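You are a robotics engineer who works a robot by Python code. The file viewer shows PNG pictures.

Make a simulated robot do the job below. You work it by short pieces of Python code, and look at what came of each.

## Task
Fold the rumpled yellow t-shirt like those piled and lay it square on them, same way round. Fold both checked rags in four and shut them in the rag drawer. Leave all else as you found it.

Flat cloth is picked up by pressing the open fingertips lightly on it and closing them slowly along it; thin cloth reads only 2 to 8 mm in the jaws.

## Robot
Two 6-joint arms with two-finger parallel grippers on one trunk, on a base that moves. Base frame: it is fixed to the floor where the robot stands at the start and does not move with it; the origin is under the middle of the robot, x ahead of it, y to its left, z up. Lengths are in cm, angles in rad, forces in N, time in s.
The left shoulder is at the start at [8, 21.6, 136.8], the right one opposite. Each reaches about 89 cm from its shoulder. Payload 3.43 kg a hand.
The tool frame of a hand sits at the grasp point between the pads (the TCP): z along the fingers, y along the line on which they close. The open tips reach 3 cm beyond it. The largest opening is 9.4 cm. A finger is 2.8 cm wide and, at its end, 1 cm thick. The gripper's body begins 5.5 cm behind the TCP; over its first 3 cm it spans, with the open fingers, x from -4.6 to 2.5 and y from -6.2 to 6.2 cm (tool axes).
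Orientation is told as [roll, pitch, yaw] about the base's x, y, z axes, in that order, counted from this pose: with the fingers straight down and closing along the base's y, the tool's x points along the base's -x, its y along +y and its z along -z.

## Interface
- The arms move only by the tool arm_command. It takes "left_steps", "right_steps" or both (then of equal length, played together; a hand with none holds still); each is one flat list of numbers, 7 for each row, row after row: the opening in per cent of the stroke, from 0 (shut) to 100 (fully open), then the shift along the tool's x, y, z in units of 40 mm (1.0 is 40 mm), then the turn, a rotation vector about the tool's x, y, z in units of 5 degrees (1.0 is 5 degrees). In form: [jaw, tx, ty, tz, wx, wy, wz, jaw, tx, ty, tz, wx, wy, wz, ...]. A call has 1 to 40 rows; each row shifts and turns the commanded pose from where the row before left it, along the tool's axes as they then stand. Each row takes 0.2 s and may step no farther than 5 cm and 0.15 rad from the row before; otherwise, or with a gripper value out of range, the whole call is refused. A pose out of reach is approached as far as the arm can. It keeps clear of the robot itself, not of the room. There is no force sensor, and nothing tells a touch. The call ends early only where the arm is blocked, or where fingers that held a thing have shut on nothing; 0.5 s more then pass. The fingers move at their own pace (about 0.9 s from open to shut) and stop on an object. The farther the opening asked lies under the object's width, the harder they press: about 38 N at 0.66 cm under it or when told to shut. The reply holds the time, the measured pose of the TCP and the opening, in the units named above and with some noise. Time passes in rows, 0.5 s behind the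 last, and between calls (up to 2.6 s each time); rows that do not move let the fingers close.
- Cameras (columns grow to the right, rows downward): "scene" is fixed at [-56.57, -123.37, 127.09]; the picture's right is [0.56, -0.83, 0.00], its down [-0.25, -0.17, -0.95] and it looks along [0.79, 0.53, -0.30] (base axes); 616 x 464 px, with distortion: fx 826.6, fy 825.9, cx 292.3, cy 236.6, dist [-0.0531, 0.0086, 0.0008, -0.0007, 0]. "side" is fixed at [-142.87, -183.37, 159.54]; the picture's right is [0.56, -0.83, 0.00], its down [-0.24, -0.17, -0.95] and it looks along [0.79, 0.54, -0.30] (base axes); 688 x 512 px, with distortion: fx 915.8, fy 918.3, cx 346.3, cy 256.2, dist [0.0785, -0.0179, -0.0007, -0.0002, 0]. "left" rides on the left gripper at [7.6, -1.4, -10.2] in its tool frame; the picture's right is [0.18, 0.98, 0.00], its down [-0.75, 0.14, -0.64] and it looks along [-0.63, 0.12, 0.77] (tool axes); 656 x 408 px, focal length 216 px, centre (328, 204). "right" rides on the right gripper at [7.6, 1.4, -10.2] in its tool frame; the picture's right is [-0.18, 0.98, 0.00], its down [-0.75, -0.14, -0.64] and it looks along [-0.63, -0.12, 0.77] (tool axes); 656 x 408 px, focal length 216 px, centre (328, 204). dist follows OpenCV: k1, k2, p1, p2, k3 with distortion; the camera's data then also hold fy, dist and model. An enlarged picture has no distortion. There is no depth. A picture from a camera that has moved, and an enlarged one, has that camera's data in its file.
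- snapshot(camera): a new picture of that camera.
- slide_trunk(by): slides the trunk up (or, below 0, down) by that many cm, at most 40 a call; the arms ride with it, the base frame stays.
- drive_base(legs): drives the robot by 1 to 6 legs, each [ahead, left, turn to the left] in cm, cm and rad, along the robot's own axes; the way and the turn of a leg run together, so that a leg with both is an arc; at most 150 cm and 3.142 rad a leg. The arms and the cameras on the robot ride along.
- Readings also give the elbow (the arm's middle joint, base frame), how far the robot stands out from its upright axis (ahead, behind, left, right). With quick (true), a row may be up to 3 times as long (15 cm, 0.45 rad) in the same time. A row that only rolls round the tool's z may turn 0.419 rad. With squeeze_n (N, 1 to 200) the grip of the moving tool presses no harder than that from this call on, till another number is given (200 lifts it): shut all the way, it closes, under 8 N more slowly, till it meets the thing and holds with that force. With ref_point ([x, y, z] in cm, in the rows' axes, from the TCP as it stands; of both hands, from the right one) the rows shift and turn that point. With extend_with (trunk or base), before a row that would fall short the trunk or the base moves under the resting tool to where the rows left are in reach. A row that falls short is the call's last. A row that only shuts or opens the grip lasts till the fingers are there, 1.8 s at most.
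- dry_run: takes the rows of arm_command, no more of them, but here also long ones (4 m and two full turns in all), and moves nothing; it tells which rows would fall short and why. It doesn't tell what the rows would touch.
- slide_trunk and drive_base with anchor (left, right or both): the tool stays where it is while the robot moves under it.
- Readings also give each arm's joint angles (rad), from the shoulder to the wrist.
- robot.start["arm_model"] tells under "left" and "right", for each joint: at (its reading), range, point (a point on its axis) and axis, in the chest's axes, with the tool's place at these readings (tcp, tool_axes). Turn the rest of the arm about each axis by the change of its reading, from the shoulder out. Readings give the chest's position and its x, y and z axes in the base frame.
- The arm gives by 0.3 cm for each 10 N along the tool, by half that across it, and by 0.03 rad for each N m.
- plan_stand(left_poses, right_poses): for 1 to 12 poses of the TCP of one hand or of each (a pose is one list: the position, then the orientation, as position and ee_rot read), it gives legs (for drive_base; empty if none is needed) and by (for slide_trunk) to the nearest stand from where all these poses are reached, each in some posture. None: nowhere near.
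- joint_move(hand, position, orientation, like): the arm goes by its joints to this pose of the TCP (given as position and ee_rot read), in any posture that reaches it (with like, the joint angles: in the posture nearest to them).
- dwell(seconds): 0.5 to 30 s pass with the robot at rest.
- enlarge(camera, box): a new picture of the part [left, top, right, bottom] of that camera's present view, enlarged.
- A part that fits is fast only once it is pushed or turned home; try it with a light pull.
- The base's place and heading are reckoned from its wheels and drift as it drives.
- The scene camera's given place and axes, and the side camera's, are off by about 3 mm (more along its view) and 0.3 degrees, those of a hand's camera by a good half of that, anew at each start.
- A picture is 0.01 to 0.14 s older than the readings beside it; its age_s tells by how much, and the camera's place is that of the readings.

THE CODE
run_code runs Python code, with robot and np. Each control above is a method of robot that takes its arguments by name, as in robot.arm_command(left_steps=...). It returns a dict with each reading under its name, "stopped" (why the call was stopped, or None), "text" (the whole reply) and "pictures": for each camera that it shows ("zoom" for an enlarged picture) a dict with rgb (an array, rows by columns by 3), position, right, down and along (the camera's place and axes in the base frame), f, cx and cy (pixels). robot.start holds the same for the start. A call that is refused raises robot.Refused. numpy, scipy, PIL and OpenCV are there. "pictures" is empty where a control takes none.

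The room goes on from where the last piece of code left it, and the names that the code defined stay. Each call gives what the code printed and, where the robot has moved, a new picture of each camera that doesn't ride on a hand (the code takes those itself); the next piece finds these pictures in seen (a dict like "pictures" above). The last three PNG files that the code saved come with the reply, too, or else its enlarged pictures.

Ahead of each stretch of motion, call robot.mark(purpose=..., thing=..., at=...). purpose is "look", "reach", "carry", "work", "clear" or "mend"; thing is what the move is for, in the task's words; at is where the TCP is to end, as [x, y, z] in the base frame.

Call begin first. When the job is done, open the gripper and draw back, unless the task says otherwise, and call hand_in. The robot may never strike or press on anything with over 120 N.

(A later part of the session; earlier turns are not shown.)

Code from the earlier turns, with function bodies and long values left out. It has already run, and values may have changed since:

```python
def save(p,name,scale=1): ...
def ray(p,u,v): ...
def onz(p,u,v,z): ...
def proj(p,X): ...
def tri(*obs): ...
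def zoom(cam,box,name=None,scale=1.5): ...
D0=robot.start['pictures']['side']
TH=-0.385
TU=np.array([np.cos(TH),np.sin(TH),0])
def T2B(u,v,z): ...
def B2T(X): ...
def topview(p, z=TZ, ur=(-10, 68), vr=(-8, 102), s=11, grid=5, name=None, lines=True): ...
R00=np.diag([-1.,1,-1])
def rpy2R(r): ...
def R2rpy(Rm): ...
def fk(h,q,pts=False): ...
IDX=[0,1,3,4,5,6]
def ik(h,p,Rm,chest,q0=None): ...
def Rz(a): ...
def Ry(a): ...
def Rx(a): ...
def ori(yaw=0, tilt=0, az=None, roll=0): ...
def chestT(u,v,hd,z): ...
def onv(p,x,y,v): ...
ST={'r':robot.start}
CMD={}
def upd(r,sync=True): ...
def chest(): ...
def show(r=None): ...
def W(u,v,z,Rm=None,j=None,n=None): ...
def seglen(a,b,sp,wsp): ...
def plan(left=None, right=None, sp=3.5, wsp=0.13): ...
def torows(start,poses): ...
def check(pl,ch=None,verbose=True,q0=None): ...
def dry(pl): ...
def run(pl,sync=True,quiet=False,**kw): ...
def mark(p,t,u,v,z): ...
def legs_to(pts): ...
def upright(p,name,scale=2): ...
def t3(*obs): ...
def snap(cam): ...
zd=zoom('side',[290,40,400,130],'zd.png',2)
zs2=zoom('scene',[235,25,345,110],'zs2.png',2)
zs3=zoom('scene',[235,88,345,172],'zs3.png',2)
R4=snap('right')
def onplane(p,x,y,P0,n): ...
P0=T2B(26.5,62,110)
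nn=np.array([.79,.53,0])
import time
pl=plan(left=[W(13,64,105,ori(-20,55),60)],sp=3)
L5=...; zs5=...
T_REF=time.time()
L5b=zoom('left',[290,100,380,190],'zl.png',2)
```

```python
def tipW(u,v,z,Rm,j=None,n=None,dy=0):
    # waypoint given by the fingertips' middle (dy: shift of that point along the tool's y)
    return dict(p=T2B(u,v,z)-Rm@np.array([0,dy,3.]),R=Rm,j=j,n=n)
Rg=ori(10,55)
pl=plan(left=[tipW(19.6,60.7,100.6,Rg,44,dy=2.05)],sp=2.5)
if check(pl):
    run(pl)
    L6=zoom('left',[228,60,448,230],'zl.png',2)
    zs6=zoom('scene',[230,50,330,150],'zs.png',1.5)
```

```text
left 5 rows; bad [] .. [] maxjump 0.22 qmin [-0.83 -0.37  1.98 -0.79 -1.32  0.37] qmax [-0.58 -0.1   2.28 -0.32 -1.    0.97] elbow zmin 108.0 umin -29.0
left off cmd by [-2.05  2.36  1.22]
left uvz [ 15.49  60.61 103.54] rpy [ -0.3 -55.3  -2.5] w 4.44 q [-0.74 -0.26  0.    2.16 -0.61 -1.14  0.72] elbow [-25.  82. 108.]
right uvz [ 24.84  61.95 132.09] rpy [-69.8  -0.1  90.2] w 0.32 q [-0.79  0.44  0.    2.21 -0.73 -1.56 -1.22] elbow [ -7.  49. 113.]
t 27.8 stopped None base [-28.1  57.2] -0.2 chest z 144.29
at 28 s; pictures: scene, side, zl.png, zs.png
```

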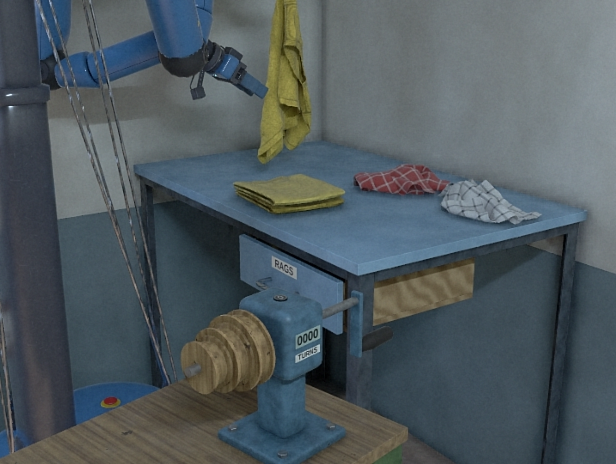

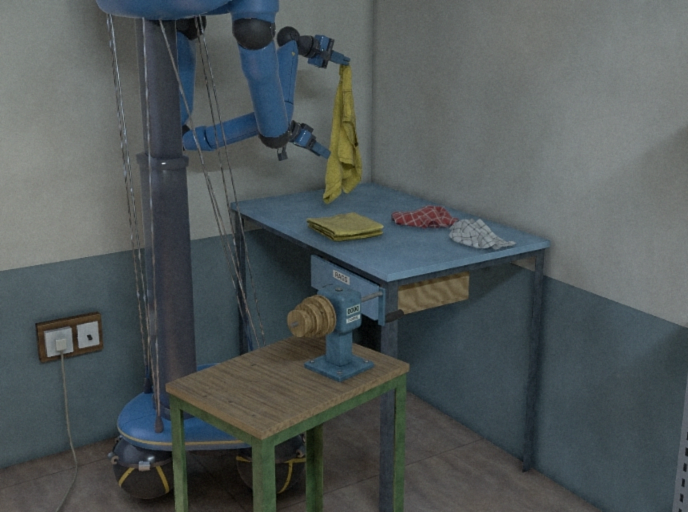

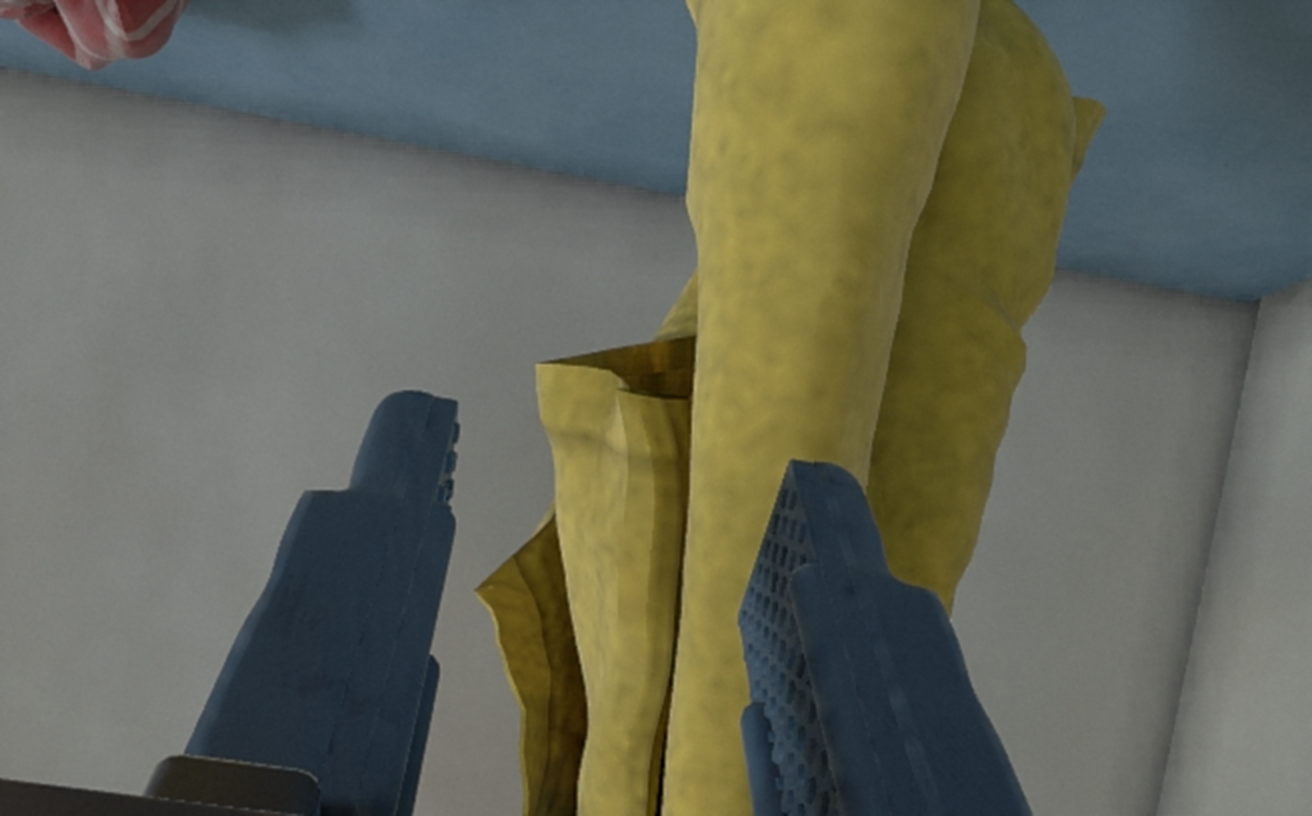

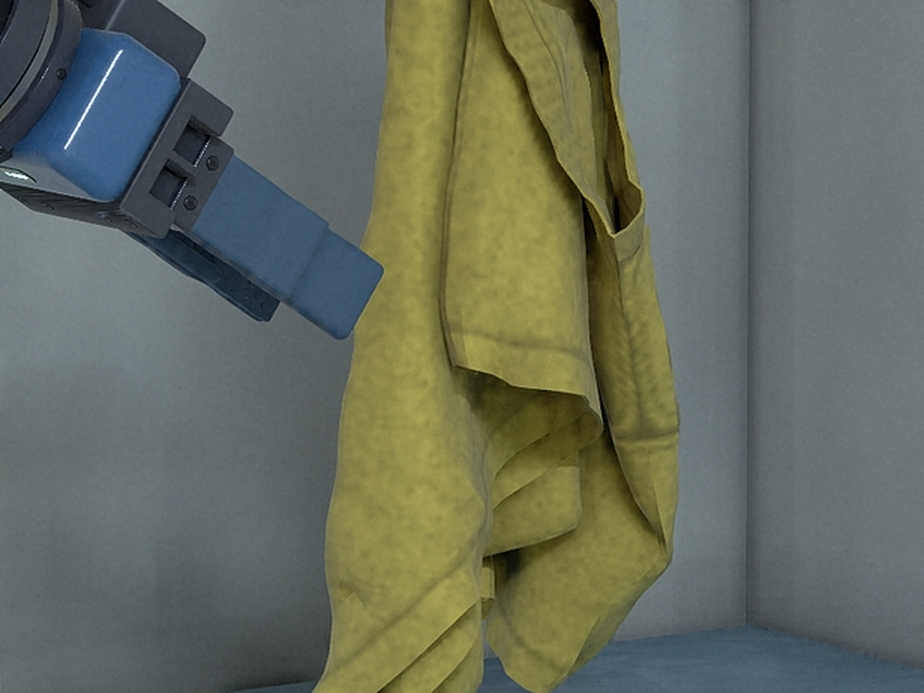

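```python
print(ST['r']['text'][:700])
upd(ST['r']);CMD['left'][2]=47
print('corner',t3((L6,618,390),(zs6,455/.75,366/.75)), t3((L6,618,390),(L5b,625,305)))
print('back layer',t3((L6,538,364),(L5b,548,287)),t3((L6,538,364),(zs6,517/.75,387/.75)))
for d in (14,16,18,20):
    o,dd=ray(L6,693/2,390/2);print('roll silhouette',B2T(o+dd*d).round(1))
for d in (18,20,22):
    o,dd=ray(L5b,725/2,305/2);print('roll silhouette5',B2T(o+dd*d).round(1))
Rg=ori(-4,55)
pl=plan(left=[tipW(20.3,61.2,100.2,Rg,40,dy=1.9),tipW(24.6,61.6,99.4,Rg,40,dy=1.9)],sp=2.)
dry(pl)
```

```text
t: 27.8
left_position: [98.72, -6.74, 103.54]
left_ee_rot: [-0.005, -0.965, -0.428]
left_width: 4.44
left_joint angles: [-0.738, -0.255, 0.0, 2.161, -0.609, -1.145, 0.721]
left_elbow: [69.8, 28.4, 108.3]
left hand out of reach, approached as far as the arm can: row 4 (row 4: the arm would meet the other arm; short by 1.6 cm and 0.105 rad)
right_position: [107.89, -9.01, 132.09]
right_ee_rot: [-1.218, -0.002, 1.189]
right_width: 0.32
right_joint angles: [-0.792, 0.435, 0.0, 2.213, -0.733, -1.562, -1.223]
right_elbow: [73.2, -9.2, 113.0]
left joints allow a turn about the tool's z of: [3.665, -2.269]
trunk travel left (down, up): [-77.4, 6.6]
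robot x, y, heading: [57.08, 6.49, -0.388]
stands o
corner (array([23.31, 60.73, 98.82]), [0.19, 0.19]) (array([24.13, 60.77, 98.84]), [0.01, 0.01])
back layer (array([26.62, 59.  , 98.08]), [0.0, 0.0]) (array([24.8 , 59.06, 98.22]), [0.24, 0.24])
roll silhouette [ 16.3  61.4 100.3]
roll silhouette [18.2 61.6 99.9]
roll silhouette [20.1 61.8 99.4]
roll silhouette [22.1 62.1 99. ]
roll silhouette5 [ 17.4  63.4 100.4]
roll silhouette5 [19.3 63.  99.9]
roll silhouette5 [21.2 62.6 99.5]
every row is in reach
at 28 s; pictures: scene, side
```

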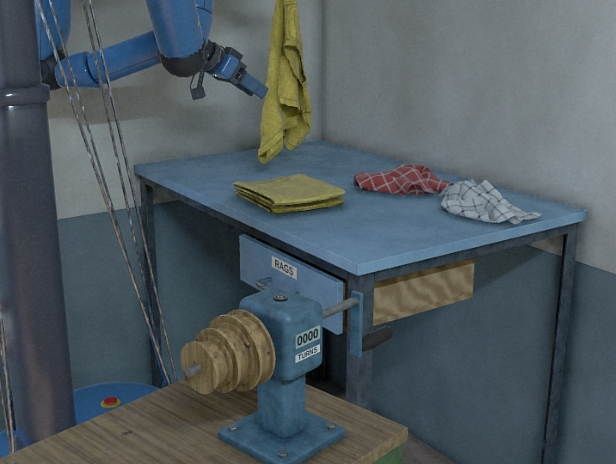

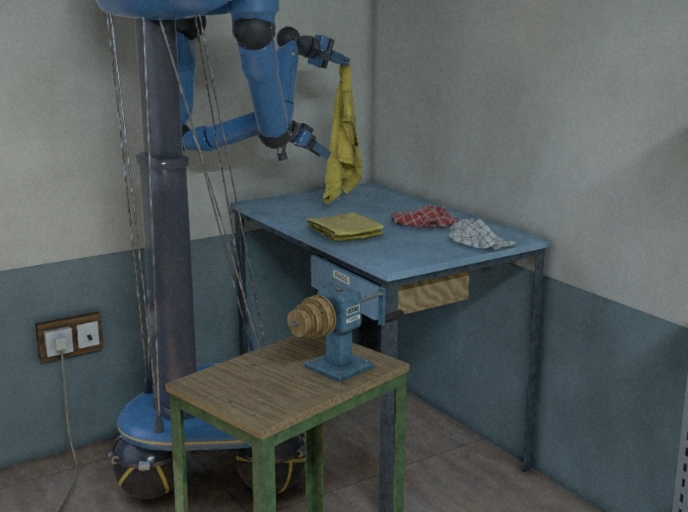

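```python
def dryok(pl,a=0):
    t=robot.dry_run(**{h+'_steps':torows(CMD[h],pl[h][a:a+40]) for h in pl})['text']
    ok='every row is in reach' in t
    if not ok: print('DRY:',t)
    return ok
def run(pl,quiet=False,**kw):
    n=len(next(iter(pl.values())));r=None
    for a in range(0,n,40):
        if not dryok(pl,a): print('not run from row',a);return False
        args={h+'_steps':torows(CMD[h],pl[h][a:a+40]) for h in pl}
        r=robot.arm_command(**args,**kw)
        for h in pl: CMD[h]=list(pl[h][a:a+40][-1])
        ST['r']=r
        if r['stopped'] or 'out of reach' in r['text']:
            print('STOPPED',r['stopped'],[l for l in r['text'].split('\n') if 'reach' in l]);upd(r);show();return False
    for h in pl:
        e=np.array(r[h+'_position'])-CMD[h][0]
        if np.linalg.norm(e)>.3: print(h,'off cmd by',(Rz(-TH)@e).round(2))
    if not quiet: show()
    return True
Rg=ori(-3,55)
pl=plan(left=[tipW(20.3,60.9,100.3,Rg,47,dy=2.2),tipW(22.4,61.0,99.9,Rg,47,dy=2.2),tipW(23.4,61.9,99.7,Rg,47,dy=2.2),tipW(25.8,62.5,99.3,Rg,47,2,dy=2.2)],sp=2.)
if run(pl):
    L7=zoom('left',[228,60,448,230],'zl.png',1.5)
    zs7=zoom('scene',[230,50,330,150],'zs.png',1.5)
```

```text
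DRY: left hand would fall short: row 1, 2 (row 1: the arm would meet the other arm; short by 0.9 cm and 0.0 rad; another posture of the arm reaches the last pose; with extend_with the robot looks for a place from which the rows are in reach)
not run from row 0
at 28 s; pictures: scene, side
```

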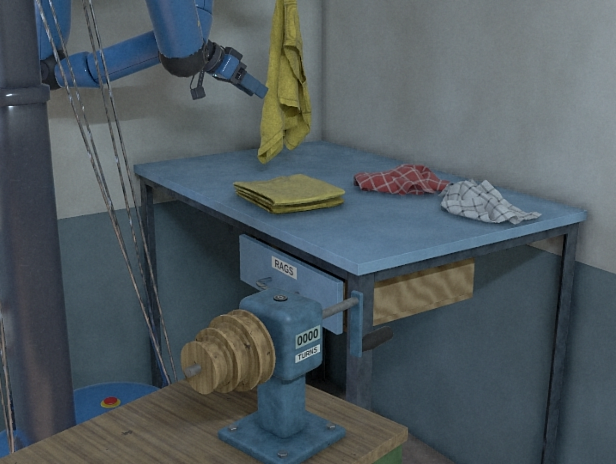

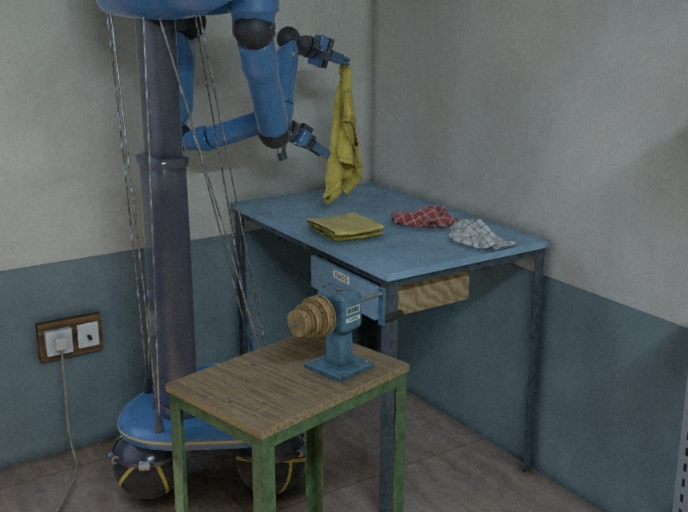

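```python
Rg=ori(-3,55)
pl=plan(left=[tipW(20.3,61.0,100.3,ori(-7,55),47,dy=2.2),tipW(22.4,61.0,99.9,ori(-6,55),47,dy=2.2),tipW(23.4,61.9,99.7,ori(-5,55),47,dy=2.2),tipW(25.8,62.5,99.3,Rg,47,2,dy=2.2)],sp=2.)
if run(pl):
    L7=zoom('left',[228,60,448,230],'zl.png',1.5)
    zs7=zoom('scene',[230,50,330,150],'zs.png',1.5)
```

```text
left uvz [ 23.29  60.39 101.  ] rpy [  0.2 -54.8  -3.3] w 4.44 q [-0.57 -0.09  0.    1.93 -0.5  -1.01  0.6 ] elbow [-20.  78. 108.]
right uvz [ 24.89  61.9  132.07] rpy [-69.8  -0.1  90.2] w 0.32 q [-0.79  0.44  0.    2.21 -0.73 -1.56 -1.22] elbow [ -7.  49. 113.]
t 30.2 stopped None base [-28.1  57.2] -0.2 chest z 144.29
at 31 s; pictures: scene, side, zl.png, zs.png
```

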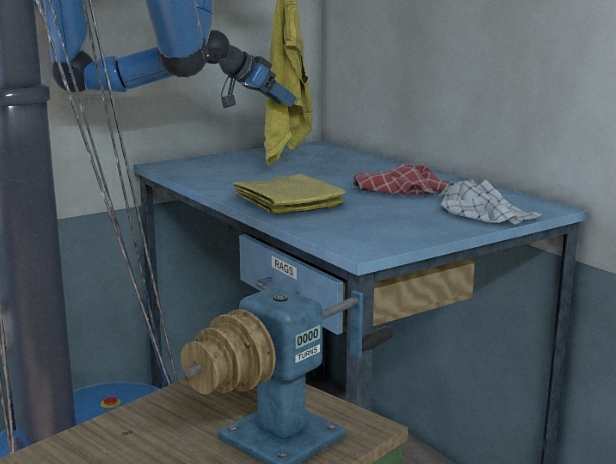

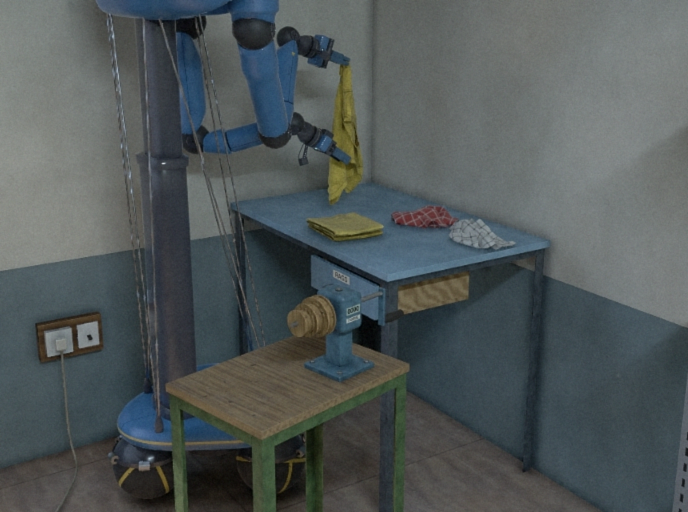

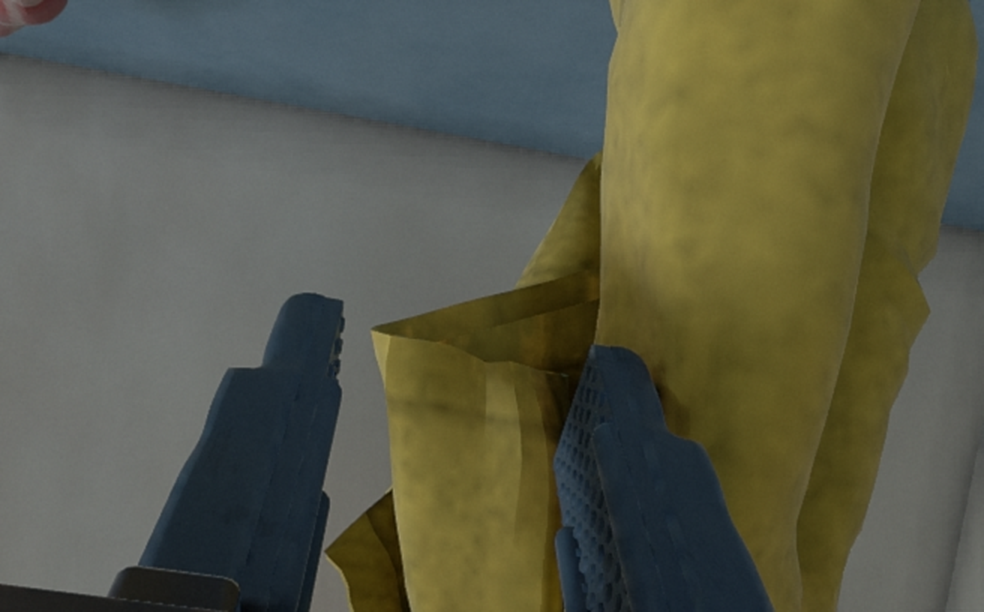

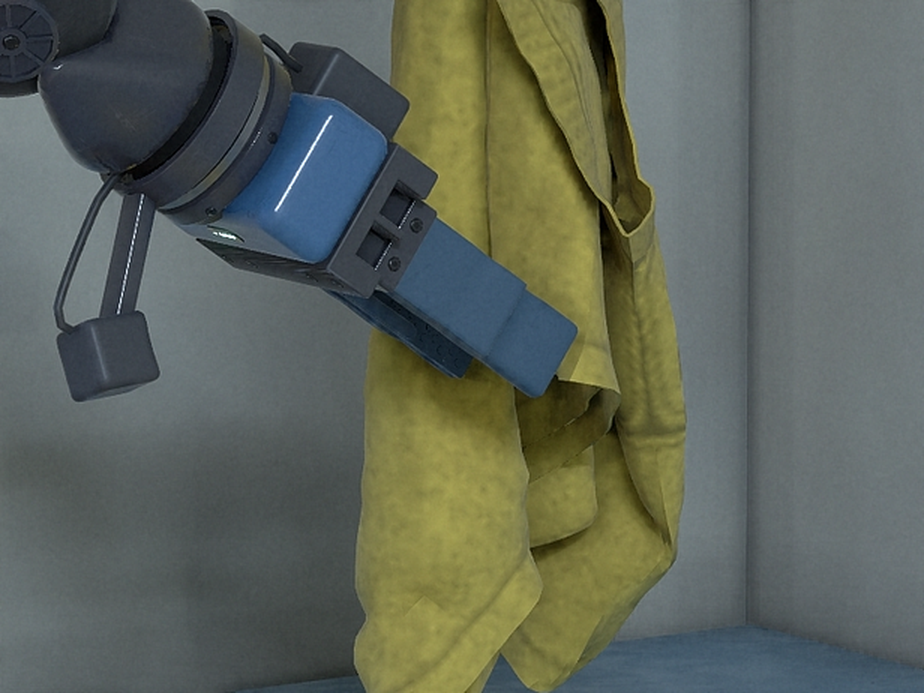

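```python
Rg=ori(-3,55)
pl=plan(left=[tipW(27.6,60.3,99.2,Rg,38,2),tipW(27.8,60.3,99.2,Rg,0,4),tipW(27.8,60.3,99.2,Rg,0,1)],sp=2.)
if run(pl):
    L7=zoom('left',[228,60,448,230],'zl.png',1.5)
    zs7=zoom('scene',[230,50,330,150],'zs.png',1.5)
```

```text
left uvz [ 25.36  60.46 100.87] rpy [  0.2 -54.7  -3.3] w 0.28 q [-0.54 -0.04  0.    1.88 -0.47 -1.    0.56] elbow [-19.  78. 108.]
right uvz [ 24.88  61.91 132.07] rpy [-69.8  -0.1  90.1] w 0.32 q [-0.79  0.44  0.    2.21 -0.73 -1.56 -1.22] elbow [ -7.  49. 113.]
t 38.7 stopped None base [-28.1  57.2] -0.2 chest z 144.29
at 39 s; pictures: scene, side, zl.png, zs.png
```

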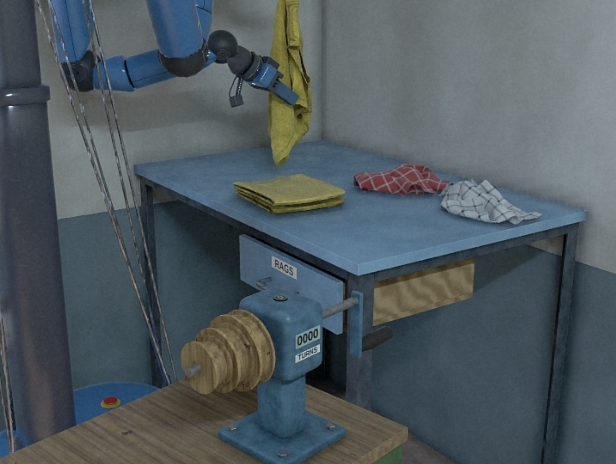

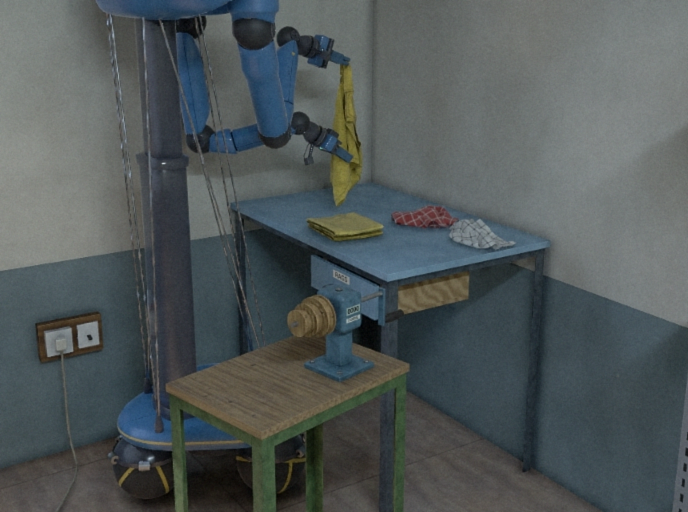

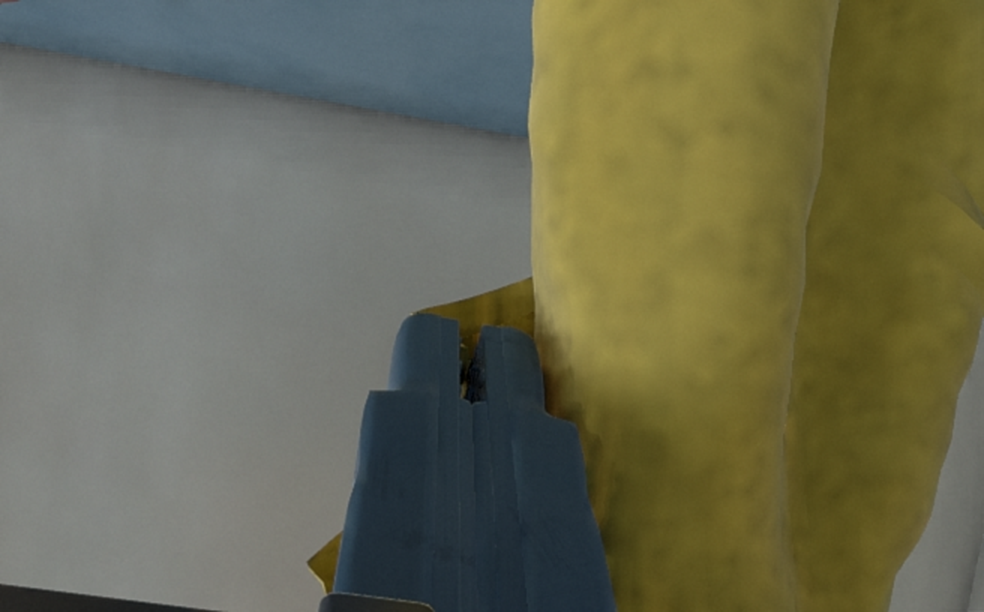

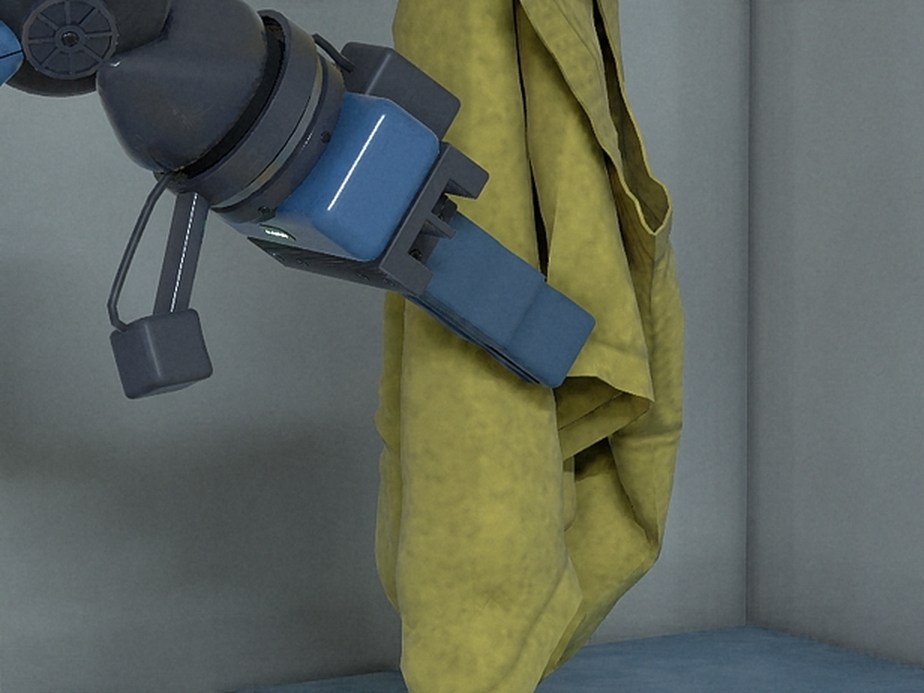

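```python
def ori2(yaw=0,fwd=0,side=0):
    d=np.radians
    return Rz(TH)@Ry(-d(fwd))@Rx(d(side))@Rz(d(yaw))@R00
def tip(h,meas=True):
    r=ST['r']
    p,Rm=(np.array(r[h+'_position']),rpy2R(r[h+'_ee_rot'])) if meas else CMD[h][:2]
    return B2T(p+3*Rm[:,2])
def gaps(pl): return np.round([np.linalg.norm((a[0]+3*a[1][:,2])-(b[0]+3*b[1][:,2])) for a,b in zip(pl['left'],pl['right'])],1)
print(tip('left'),tip('right'))
pl=plan(left=[tipW(21,63,102,ori(-25,50),0),tipW(19,75,107,ori2(-55,42,-5),0),tipW(21,86,114,ori2(-80,48,15),0),tipW(23,91,121,ori2(-90,55,25),0)],
        right=[tipW(27.5,61.9,131,ori2(90,70,0),0),tipW(27,61.5,130,ori2(90,70,0),0),tipW(26,61,127,ori2(90,65,0),0),tipW(25,60.5,122,ori2(90,60,0),0)],sp=3)
print(gaps(pl))
if check(pl):
    mark('work','yellow t-shirt',21,90,122)
    if run(pl):
        zs=zoom('scene',[130,0,390,215],'zs.png',2)
        R5=snap('right');save(R5,'R.png',1.5);L5=snap('left');save(L5,'L.png',1.5)
```

```text
[27.80543409 60.32700934 99.13718152] [ 27.69715611  61.9117341  131.0334323 ]
[31.2 30.6 30.1 29.7 29.  28.4 28.  27.8 27.7 27.8 27.3 27.2 27.3 27.8
 28.6 28.6 29.3 30.6]
left 18 rows; bad [] .. [] maxjump 0.18 qmin [-0.5  -0.22  1.97 -0.36 -1.6  -1.64] qmax [ 0.09  0.06  2.52  0.11 -0.99  0.39] elbow zmin 108.0 umin -25.0
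right 18 rows; bad [] .. [] maxjump 0.03 qmin [-0.8   0.28  2.21 -0.74 -1.61 -1.22] qmax [-0.78  0.43  2.24 -0.66 -1.55 -1.13] elbow zmin 110.0 umin -11.0
left uvz [ 20.86  89.66 122.67] rpy [ 57.6  14.4 -68.9] w 0.28 q [ 0.08  0.07  0.    2.52 -0.37 -1.6  -1.64] elbow [-14.  79. 108.]
right uvz [ 22.44  60.41 123.36] rpy [-60.4   0.1  89.8] w 0.3 q [-0.79  0.27  0.    2.23 -0.67 -1.6  -1.13] elbow [-11.  45. 110.]
t 42.8 stopped None base [-28.1  57.2] -0.2 chest z 144.29
at 44 s; pictures: scene, side, zs.png, R.png, L.png
```

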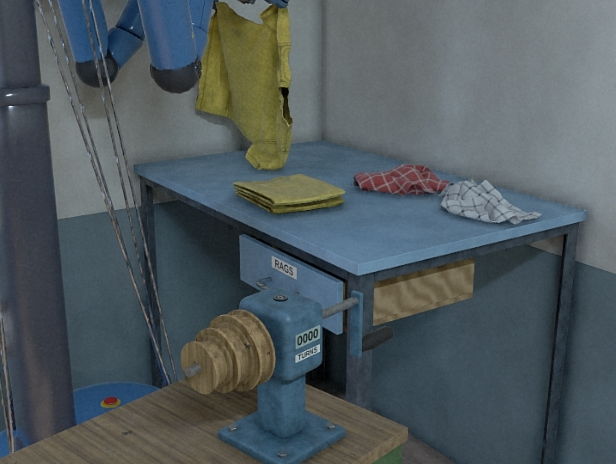

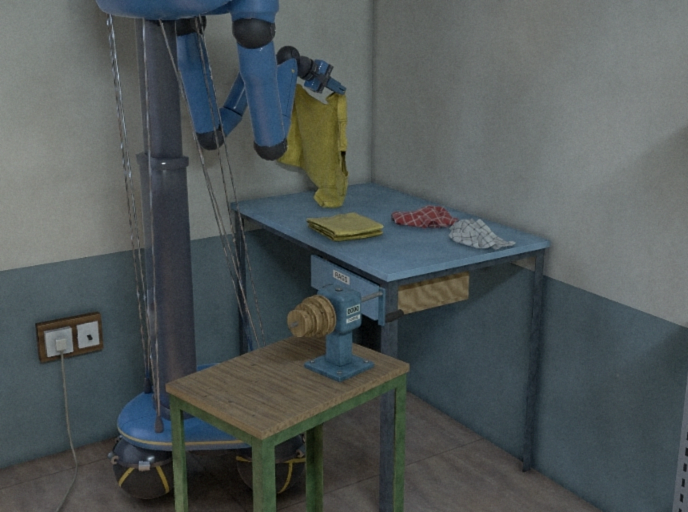

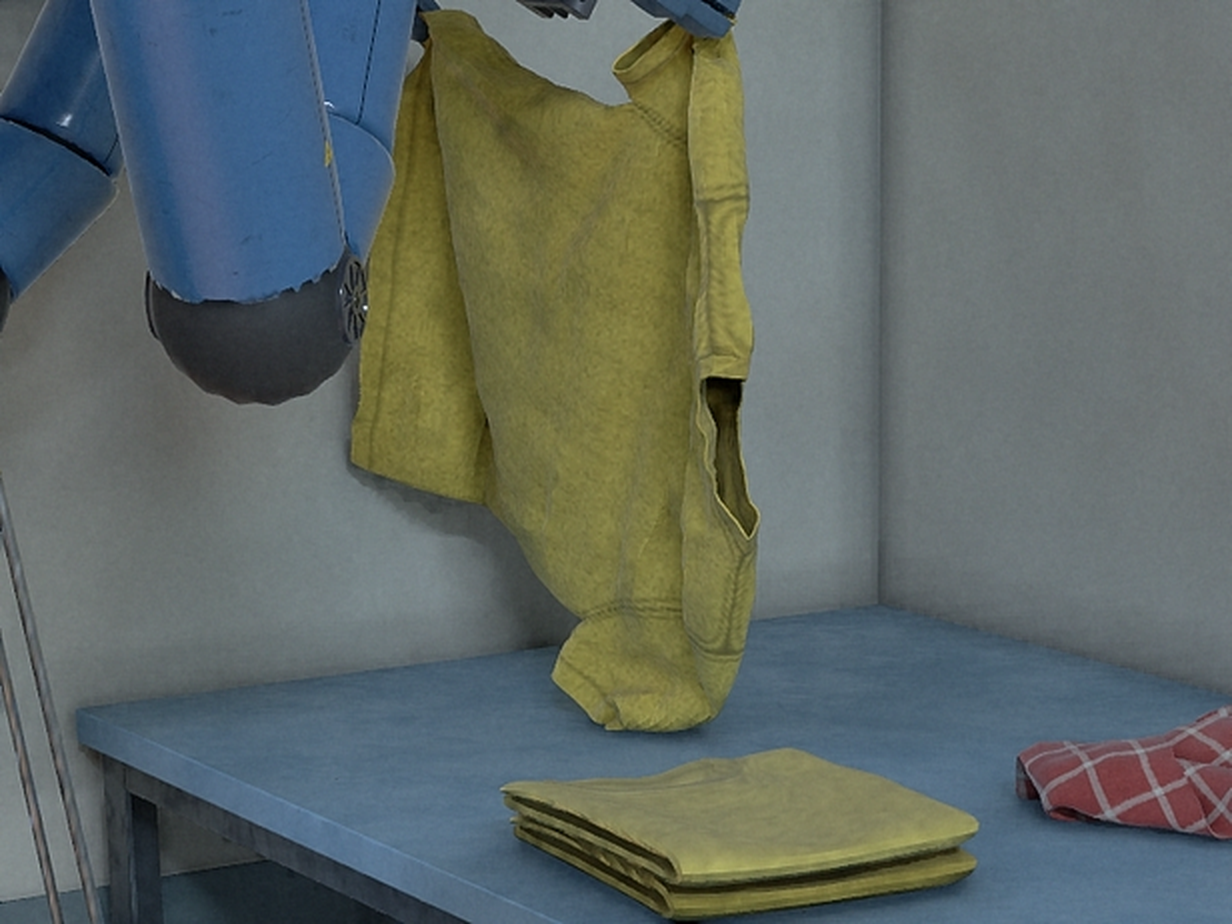

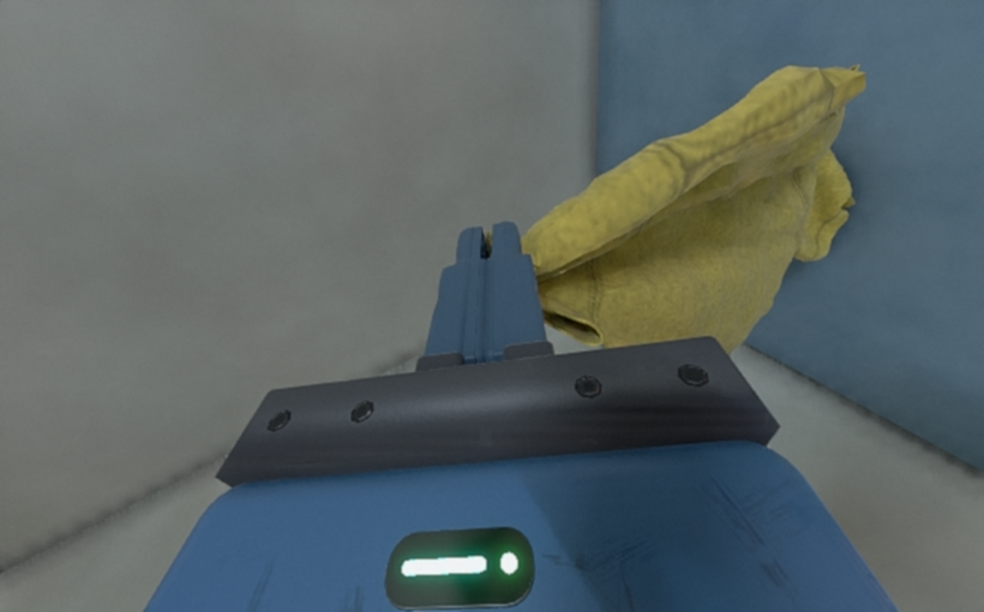

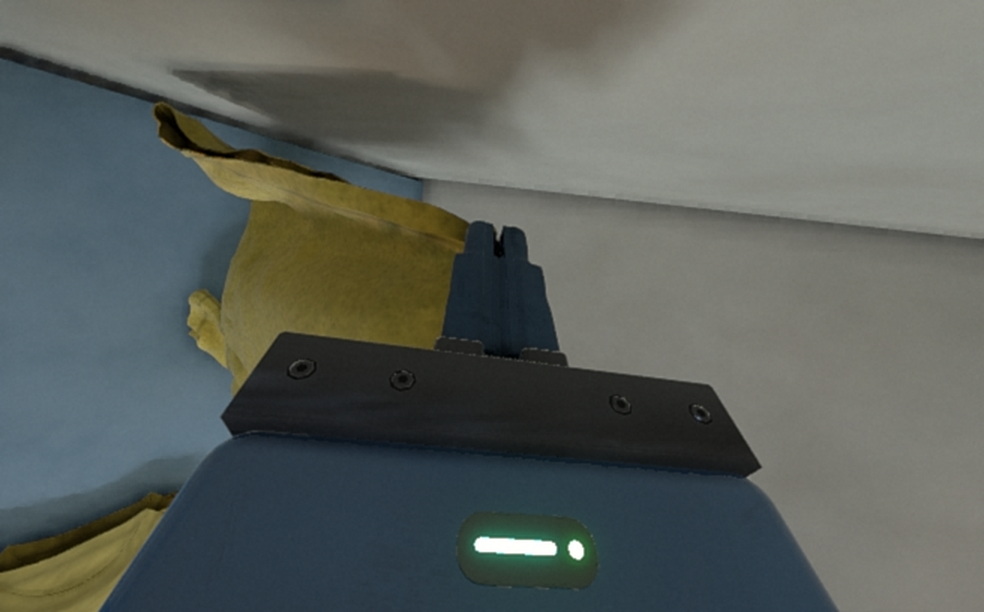

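```python
zs8=zs
za=zoom('scene',[180,0,310,100],'za.png',2);zb=zoom('scene',[180,80,310,180],'zb.png',2)
print('low hem corner',t3((zs8,352,462),(L5,160/.75,103/.75)))
print('low cuff',t3((zs8,553,678),(L5,205/.75,291/.75)),t3((zs8,553,678),(R5,820/.75,258/.75)))
print('up cuff low',t3((zs8,613,70),(R5,603/.75,340/.75)))
print('neck up',t3((zs8,703,378),(R5,863/.75,80/.75)),'seam',t3((zs8,712,200),(R5,682/.75,175/.75)))
for nm,x,y in [('lgrip',428,15),('armpit',630,105),('rgrip',720,35),('low armpit',580,615),('mid',490,505)]:
    print(nm,onplane(zs8,x/2,y/2,T2B(25,70,100),TU))
print(tip('left'),tip('right'))
```

```text
low hem corner (array([19.98, 96.67, 93.42]), [0.13, 0.13])
low cuff (array([25.24, 79.38, 82.  ]), [0.6, 0.6]) (array([24.49, 79.29, 81.86]), [0.05, 0.05])
up cuff low (array([ 20.96,  65.37, 118.82]), [0.1, 0.1])
neck up (array([ 21.19,  57.6 , 102.7 ]), [0.37, 0.37]) seam (array([ 23.32,  59.67, 111.99]), [0.26, 0.26])
lgrip [ 25.   93.9 121. ]
armpit [ 25.   70.3 116.6]
rgrip [ 25.   60.9 120.7]
low armpit [25.  76.7 86.2]
mid [25.  87.5 91.5]
[ 23.07522859  90.93879968 121.11213108] [ 25.05306094  60.39873412 121.87771081]
at 45 s; pictures: za.png, zb.png
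```

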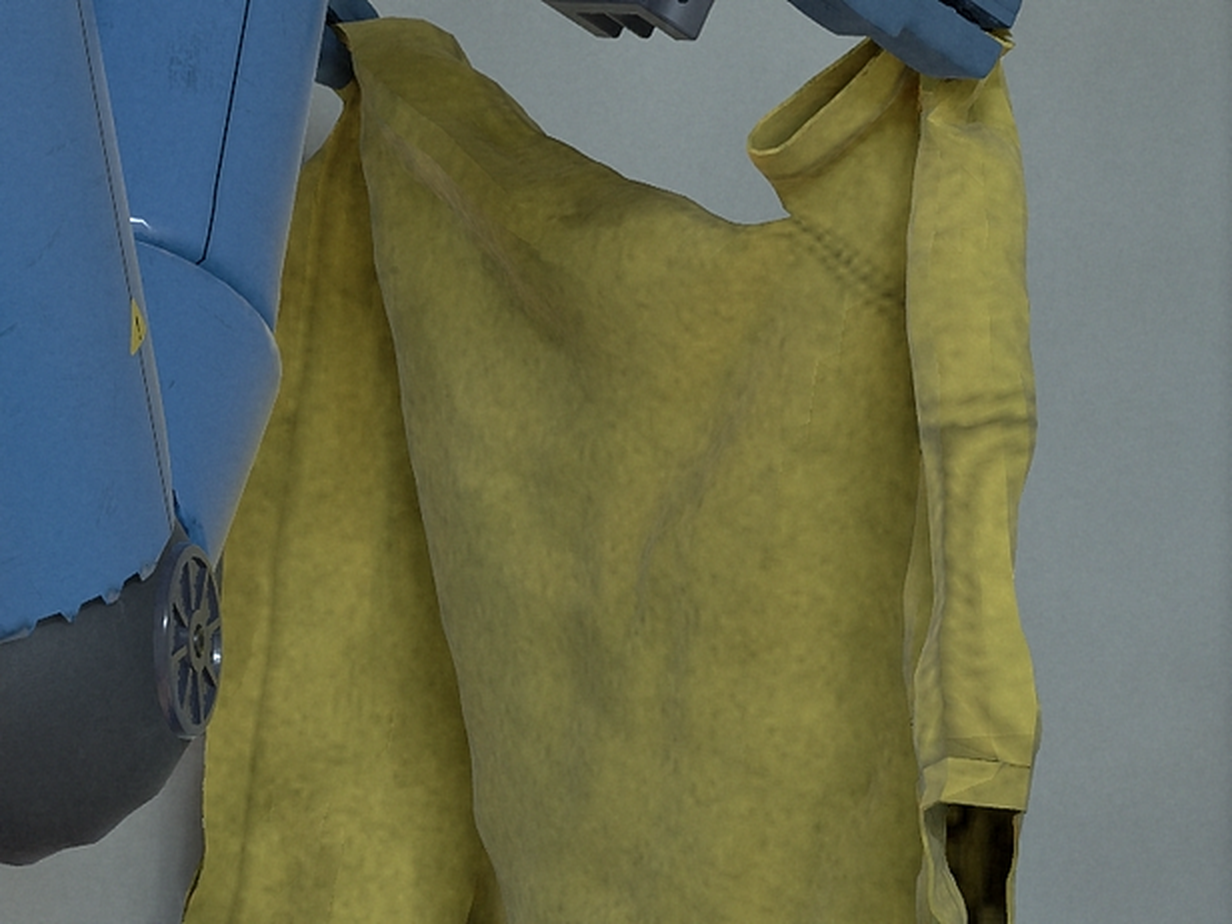

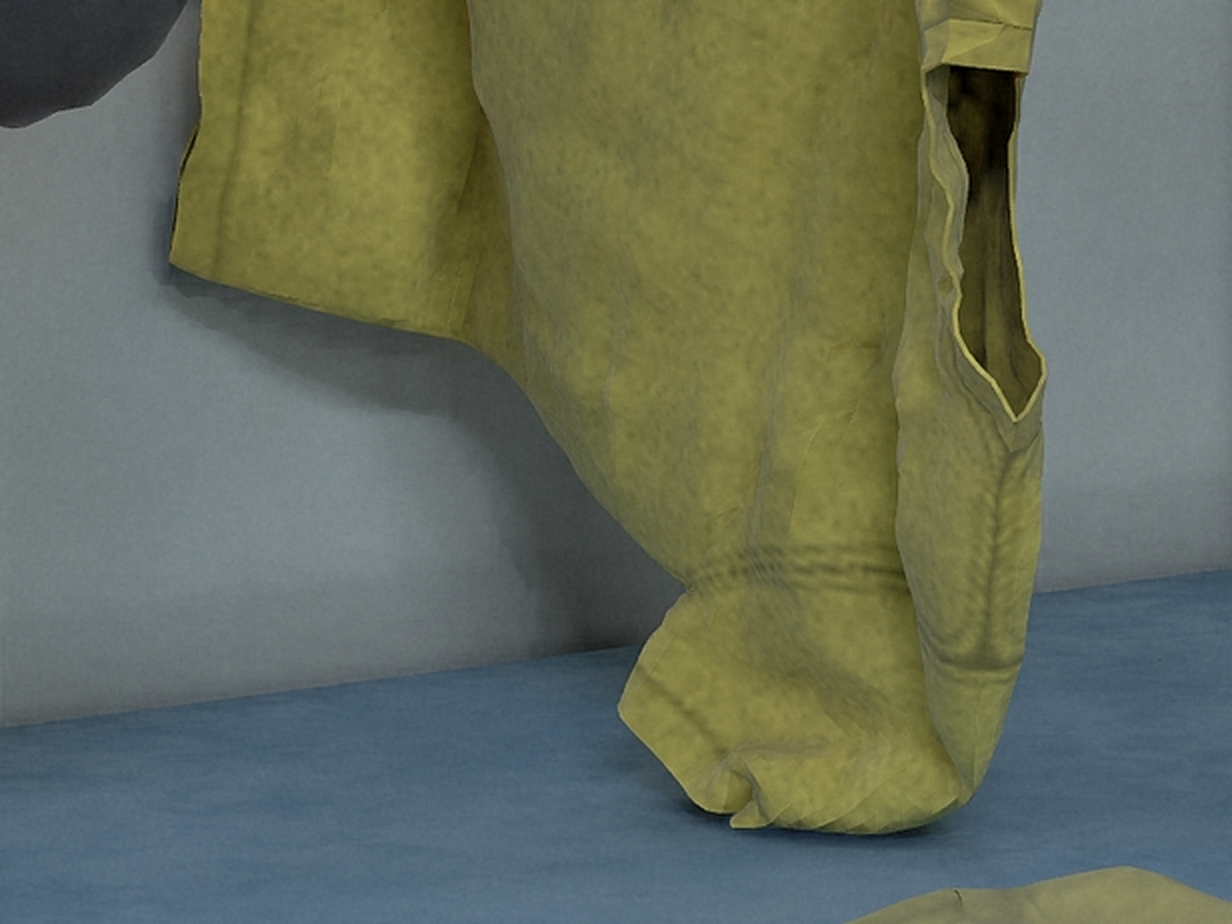

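```python
def ikq(h,u,v,z,Rm,ch=None,q0=None):
    q,e=ik(h,T2B(u,v,z)-3*Rm[:,2],Rm,ch or chest(),ST['r'][h+'_joint angles'] if q0 is None else q0);return q[IDX].round(2),round(e,1)
for cz in (144.3,150.8):
  ch=chestT(-40,57.2,0,cz)
  for u,z,f in ((0,126,45),(-2,124,40),(-3,114,30),(-3,114,15)):
    print(cz,u,z,f,'R',ikq('right',u,59,z,ori2(0,f,20),ch),'L',ikq('left',u,89,z+1,ori2(-90,f,25),ch))
for cz in (144.3,138,132):
  ch=chestT(-40,57.2,0,cz)
  for f in (45,55):
    print(cz,f,'R',ikq('right',37,59,87,ori2(0,f,20),ch),'L',ikq('left',39,90,85,ori2(-90,f,25),ch))
```

```text
144.3 0 126 45 R (array([-0.77,  0.28,  2.57, -0.27, -2.01,  0.41]), 4.3) L (array([-0.07,  0.25,  2.57, -0.66, -2.01, -1.8 ]), 9.1)
144.3 -2 124 40 R (array([-0.78,  0.22,  2.57, -0.23, -2.01,  0.48]), 4.9) L (array([-0.07,  0.17,  2.57, -0.66, -2.01, -1.81]), 9.7)
144.3 -3 114 30 R (array([-0.71,  0.01,  2.57, -0.05, -1.96,  0.58]), 0.6) L (array([-0.02, -0.05,  2.57, -0.54, -2.01, -1.77]), 4.9)
144.3 -3 114 15 R (array([-0.58,  0.03,  2.48,  0.18, -2.01,  0.66]), 3.9) L (array([ 0.03, -0.1 ,  2.57, -0.53, -2.01, -1.9 ]), 5.8)
150.8 0 126 45 R (array([-0.76,  0.08,  2.57, -0.23, -1.83,  0.47]), 2.4) L (array([-0.06,  0.02,  2.57, -0.57, -1.84, -1.66]), 7.1)
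150.8 -2 124 40 R (array([-0.78,  0.04,  2.57, -0.2 , -1.88,  0.52]), 2.5) L (array([-0.06, -0.03,  2.57, -0.58, -1.89, -1.68]), 7.3)
150.8 -3 114 30 R (array([-0.71, -0.17,  2.48, -0.04, -1.69,  0.59]), 0.0) L (array([ 0.  , -0.3 ,  2.57, -0.45, -1.73, -1.65]), 1.4)
150.8 -3 114 15 R (array([-0.58, -0.  ,  2.4 ,  0.17, -1.98,  0.63]), 0.0) L (array([ 0.02, -0.16,  2.52, -0.49, -2.01, -1.83]), 1.4)
144.3 45 R (array([-0.28,  0.82,  0.22,  0.61, -0.25, -0.4 ]), 1.1) L (array([ 0.03,  0.8 ,  0.22, -1.09, -0.44, -0.55]), 2.9)
144.3 55 R (array([-0.29,  0.77,  0.22,  1.63, -0.1 , -1.46]), 1.0) L (array([ 0.03,  0.75,  0.22, -1.56, -0.39, -0.03]), 2.8)
138 45 R (array([-0.28,  0.65,  0.76,  0.26, -0.59, -0.02]), 0.0) L (array([ 0.02,  0.73,  0.52, -0.79, -0.61, -0.9 ]), 0.0)
138 55 R (array([-0.29,  0.57,  0.8 ,  0.28, -0.39, -0.1 ]), 0.0) L (array([ 0.02,  0.65,  0.57, -1.05, -0.48, -0.59]), 0.0)
132 45 R (array([-0.28,  0.6 ,  1.03,  0.2 , -0.81,  0.06]), 0.0) L (array([ 0.02,  0.63,  0.9 , -0.58, -0.83, -1.17]), 0.0)
132 55 R (array([-0.29,  0.52,  1.07,  0.19, -0.61,  0.01]), 0.0) L (array([ 0.02,  0.55,  0.95, -0.71, -0.67, -0.99]), 0.0)
at 45 s; pictures: none, as the robot has not moved
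```

```python
print('cord',[B2T(onz(D0 if 0 else seen['side'],x,y,0)).round(0) for x,y in [(77,466),(70,490),(56,510)]], (time.time()-T_REF)/60)
for cz in (144.3,150.8):
  ch=chestT(-40,57.2,0,cz)
  for sd,f in ((45,30),(55,20),(55,35),(65,20),(65,40)):
    res=[]
    for h,v,z,yw in (('left',89,126,-90),('right',59,125,0),('right',59,125,90)):
        best=None
        for u in (12,8,4,1,-2,-5):
            q,e=ikq(h,u,v,z,ori2(yw,f,sd),ch)
            if e<.2: best=(u,q)
        res.append(best)
    print(cz,sd,f,res)
```

```text
cord [array([-65.,  86.,   0.]), array([-71.,  73.,   0.]), array([-78.,  64.,   0.])] 8.366277782122294
144.3 45 30 [None, (4, array([-0.24,  0.3 ,  2.49,  0.72, -1.98,  0.6 ])), (4, array([-0.24,  0.3 ,  2.49,  0.72, -1.98, -0.97]))]
144.3 55 20 [None, (-2, array([-0.16,  0.2 ,  2.57,  1.  , -1.96,  0.78])), (-2, array([-0.16,  0.2 ,  2.57,  1.  , -1.96, -0.8 ]))]
144.3 55 35 [(1, array([-0.34,  0.19,  2.53, -1.32, -2.  , -1.97])), (1, array([-0.16,  0.14,  2.56,  0.89, -1.8 ,  0.48])), (1, array([-0.16,  0.14,  2.56,  0.89, -1.8 , -1.09]))]
144.3 65 20 [(4, array([-0.33,  0.29,  2.27, -1.48, -2.  , -2.13])), (-2, array([-0.08,  0.11,  2.51,  1.16, -1.81,  0.66])), (-2, array([-0.08,  0.11,  2.51,  1.16, -1.81, -0.91]))]
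144.3 65 40 [(-2, array([-0.44,  0.07,  2.52, -1.52, -1.93, -1.81])), (1, array([-0.08,  0.06,  2.49,  1.09, -1.65,  0.27])), (1, array([-0.08,  0.06,  2.49,  1.09, -1.65, -1.3 ]))]
150.8 45 30 [(4, array([-0.23,  0.13,  2.45, -1.01, -2.01, -1.85])), (1, array([-0.27,  0.04,  2.52,  0.65, -1.8 ,  0.46])), (1, array([-0.27,  0.04,  2.52,  0.65, -1.8 , -1.11]))]
150.8 55 20 [(8, array([-0.25,  0.27,  2.17, -1.19, -2.  , -1.93])), (-2, array([-0.16, -0.  ,  2.5 ,  0.93, -1.81,  0.54])), (-2, array([-0.16, -0.  ,  2.5 ,  0.93, -1.81, -1.03]))]
150.8 55 35 [(-2, array([-0.38, -0.06,  2.53, -1.25, -1.95, -1.7 ])), (-2, array([-0.18, -0.13,  2.56,  0.84, -1.62,  0.28])), (-2, array([-0.18, -0.13,  2.56,  0.84, -1.62, -1.29]))]
150.8 65 20 [(1, array([-0.36,  0.09,  2.28, -1.41, -2.  , -1.92])), (-5, array([-0.09, -0.14,  2.5 ,  1.11, -1.7 ,  0.43])), (-5, array([-0.09, -0.14,  2.5 ,  1.11, -1.7 , -1.14]))]
150.8 65 40 [(-5, array([-0.49, -0.16,  2.49, -1.46, -1.94, -1.53])), (-5, array([-0.1 , -0.26,  2.54,  1.07, -1.51,  0.04])), (-5, array([-0.1 , -0.26,  2.54,  1.07, -1.51, -1.53]))]
at 45 s; pictures: none, as the robot has not moved
```

```python
mark('work','yellow t-shirt',0,74,126)
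r=robot.drive_base(legs=[[-12,0,0]]);upd(r)
pl=plan(left=[tipW(6,90.3,125.5,ori2(-90,50,48),0),tipW(0,89.5,126.5,ori2(-90,40,63),0)],
        right=[tipW(7,59.8,125,ori2(50,45,30),0),tipW(0,59,125,ori2(10,30,56),0)],sp=3,wsp=.14)
print(gaps(pl));check(pl)
if run(pl):
    zs=zoom('scene',[60,0,320,215],'zs.png',2)
    R5=snap('right');save(R5,'R.png',1.5);L5=snap('left');save(L5,'L.png',1.5)
```

```text
[30.6 30.6 30.6 30.6 30.6 30.6 30.5 30.5 30.5 30.5 30.5 30.5 30.5 30.5
 30.5]
left 15 rows; bad [] .. [] maxjump 0.1 qmin [-0.37  0.08  2.49 -1.43 -1.9  -1.83] qmax [ 0.04  0.15  2.53 -0.47 -1.63 -1.63] elbow zmin 108.0 umin -26.0
right 15 rows; bad [] .. [] maxjump 0.14 qmin [-0.75  0.16  2.28 -0.56 -1.96 -1.07] qmax [-0.15  0.3   2.55  0.94 -1.67  0.39] elbow zmin 109.0 umin -23.0
left uvz [ -0.61  86.75 127.49] rpy [ 61.6  43.  -38.2] w 0.28 q [-0.38  0.14  0.    2.48 -1.44 -1.9  -1.83] elbow [-24.  75. 109.]
right uvz [ -0.58  56.53 126.44] rpy [ 52.  -38.1   7. ] w 0.3 q [-0.16  0.16  0.    2.55  0.93 -1.84  0.39] elbow [-23.  37. 109.]
t 50.8 stopped None base [-40.   56.9] 0.3 chest z 144.29
at 52 s; pictures: scene, side, zs.png, R.png, L.png
```

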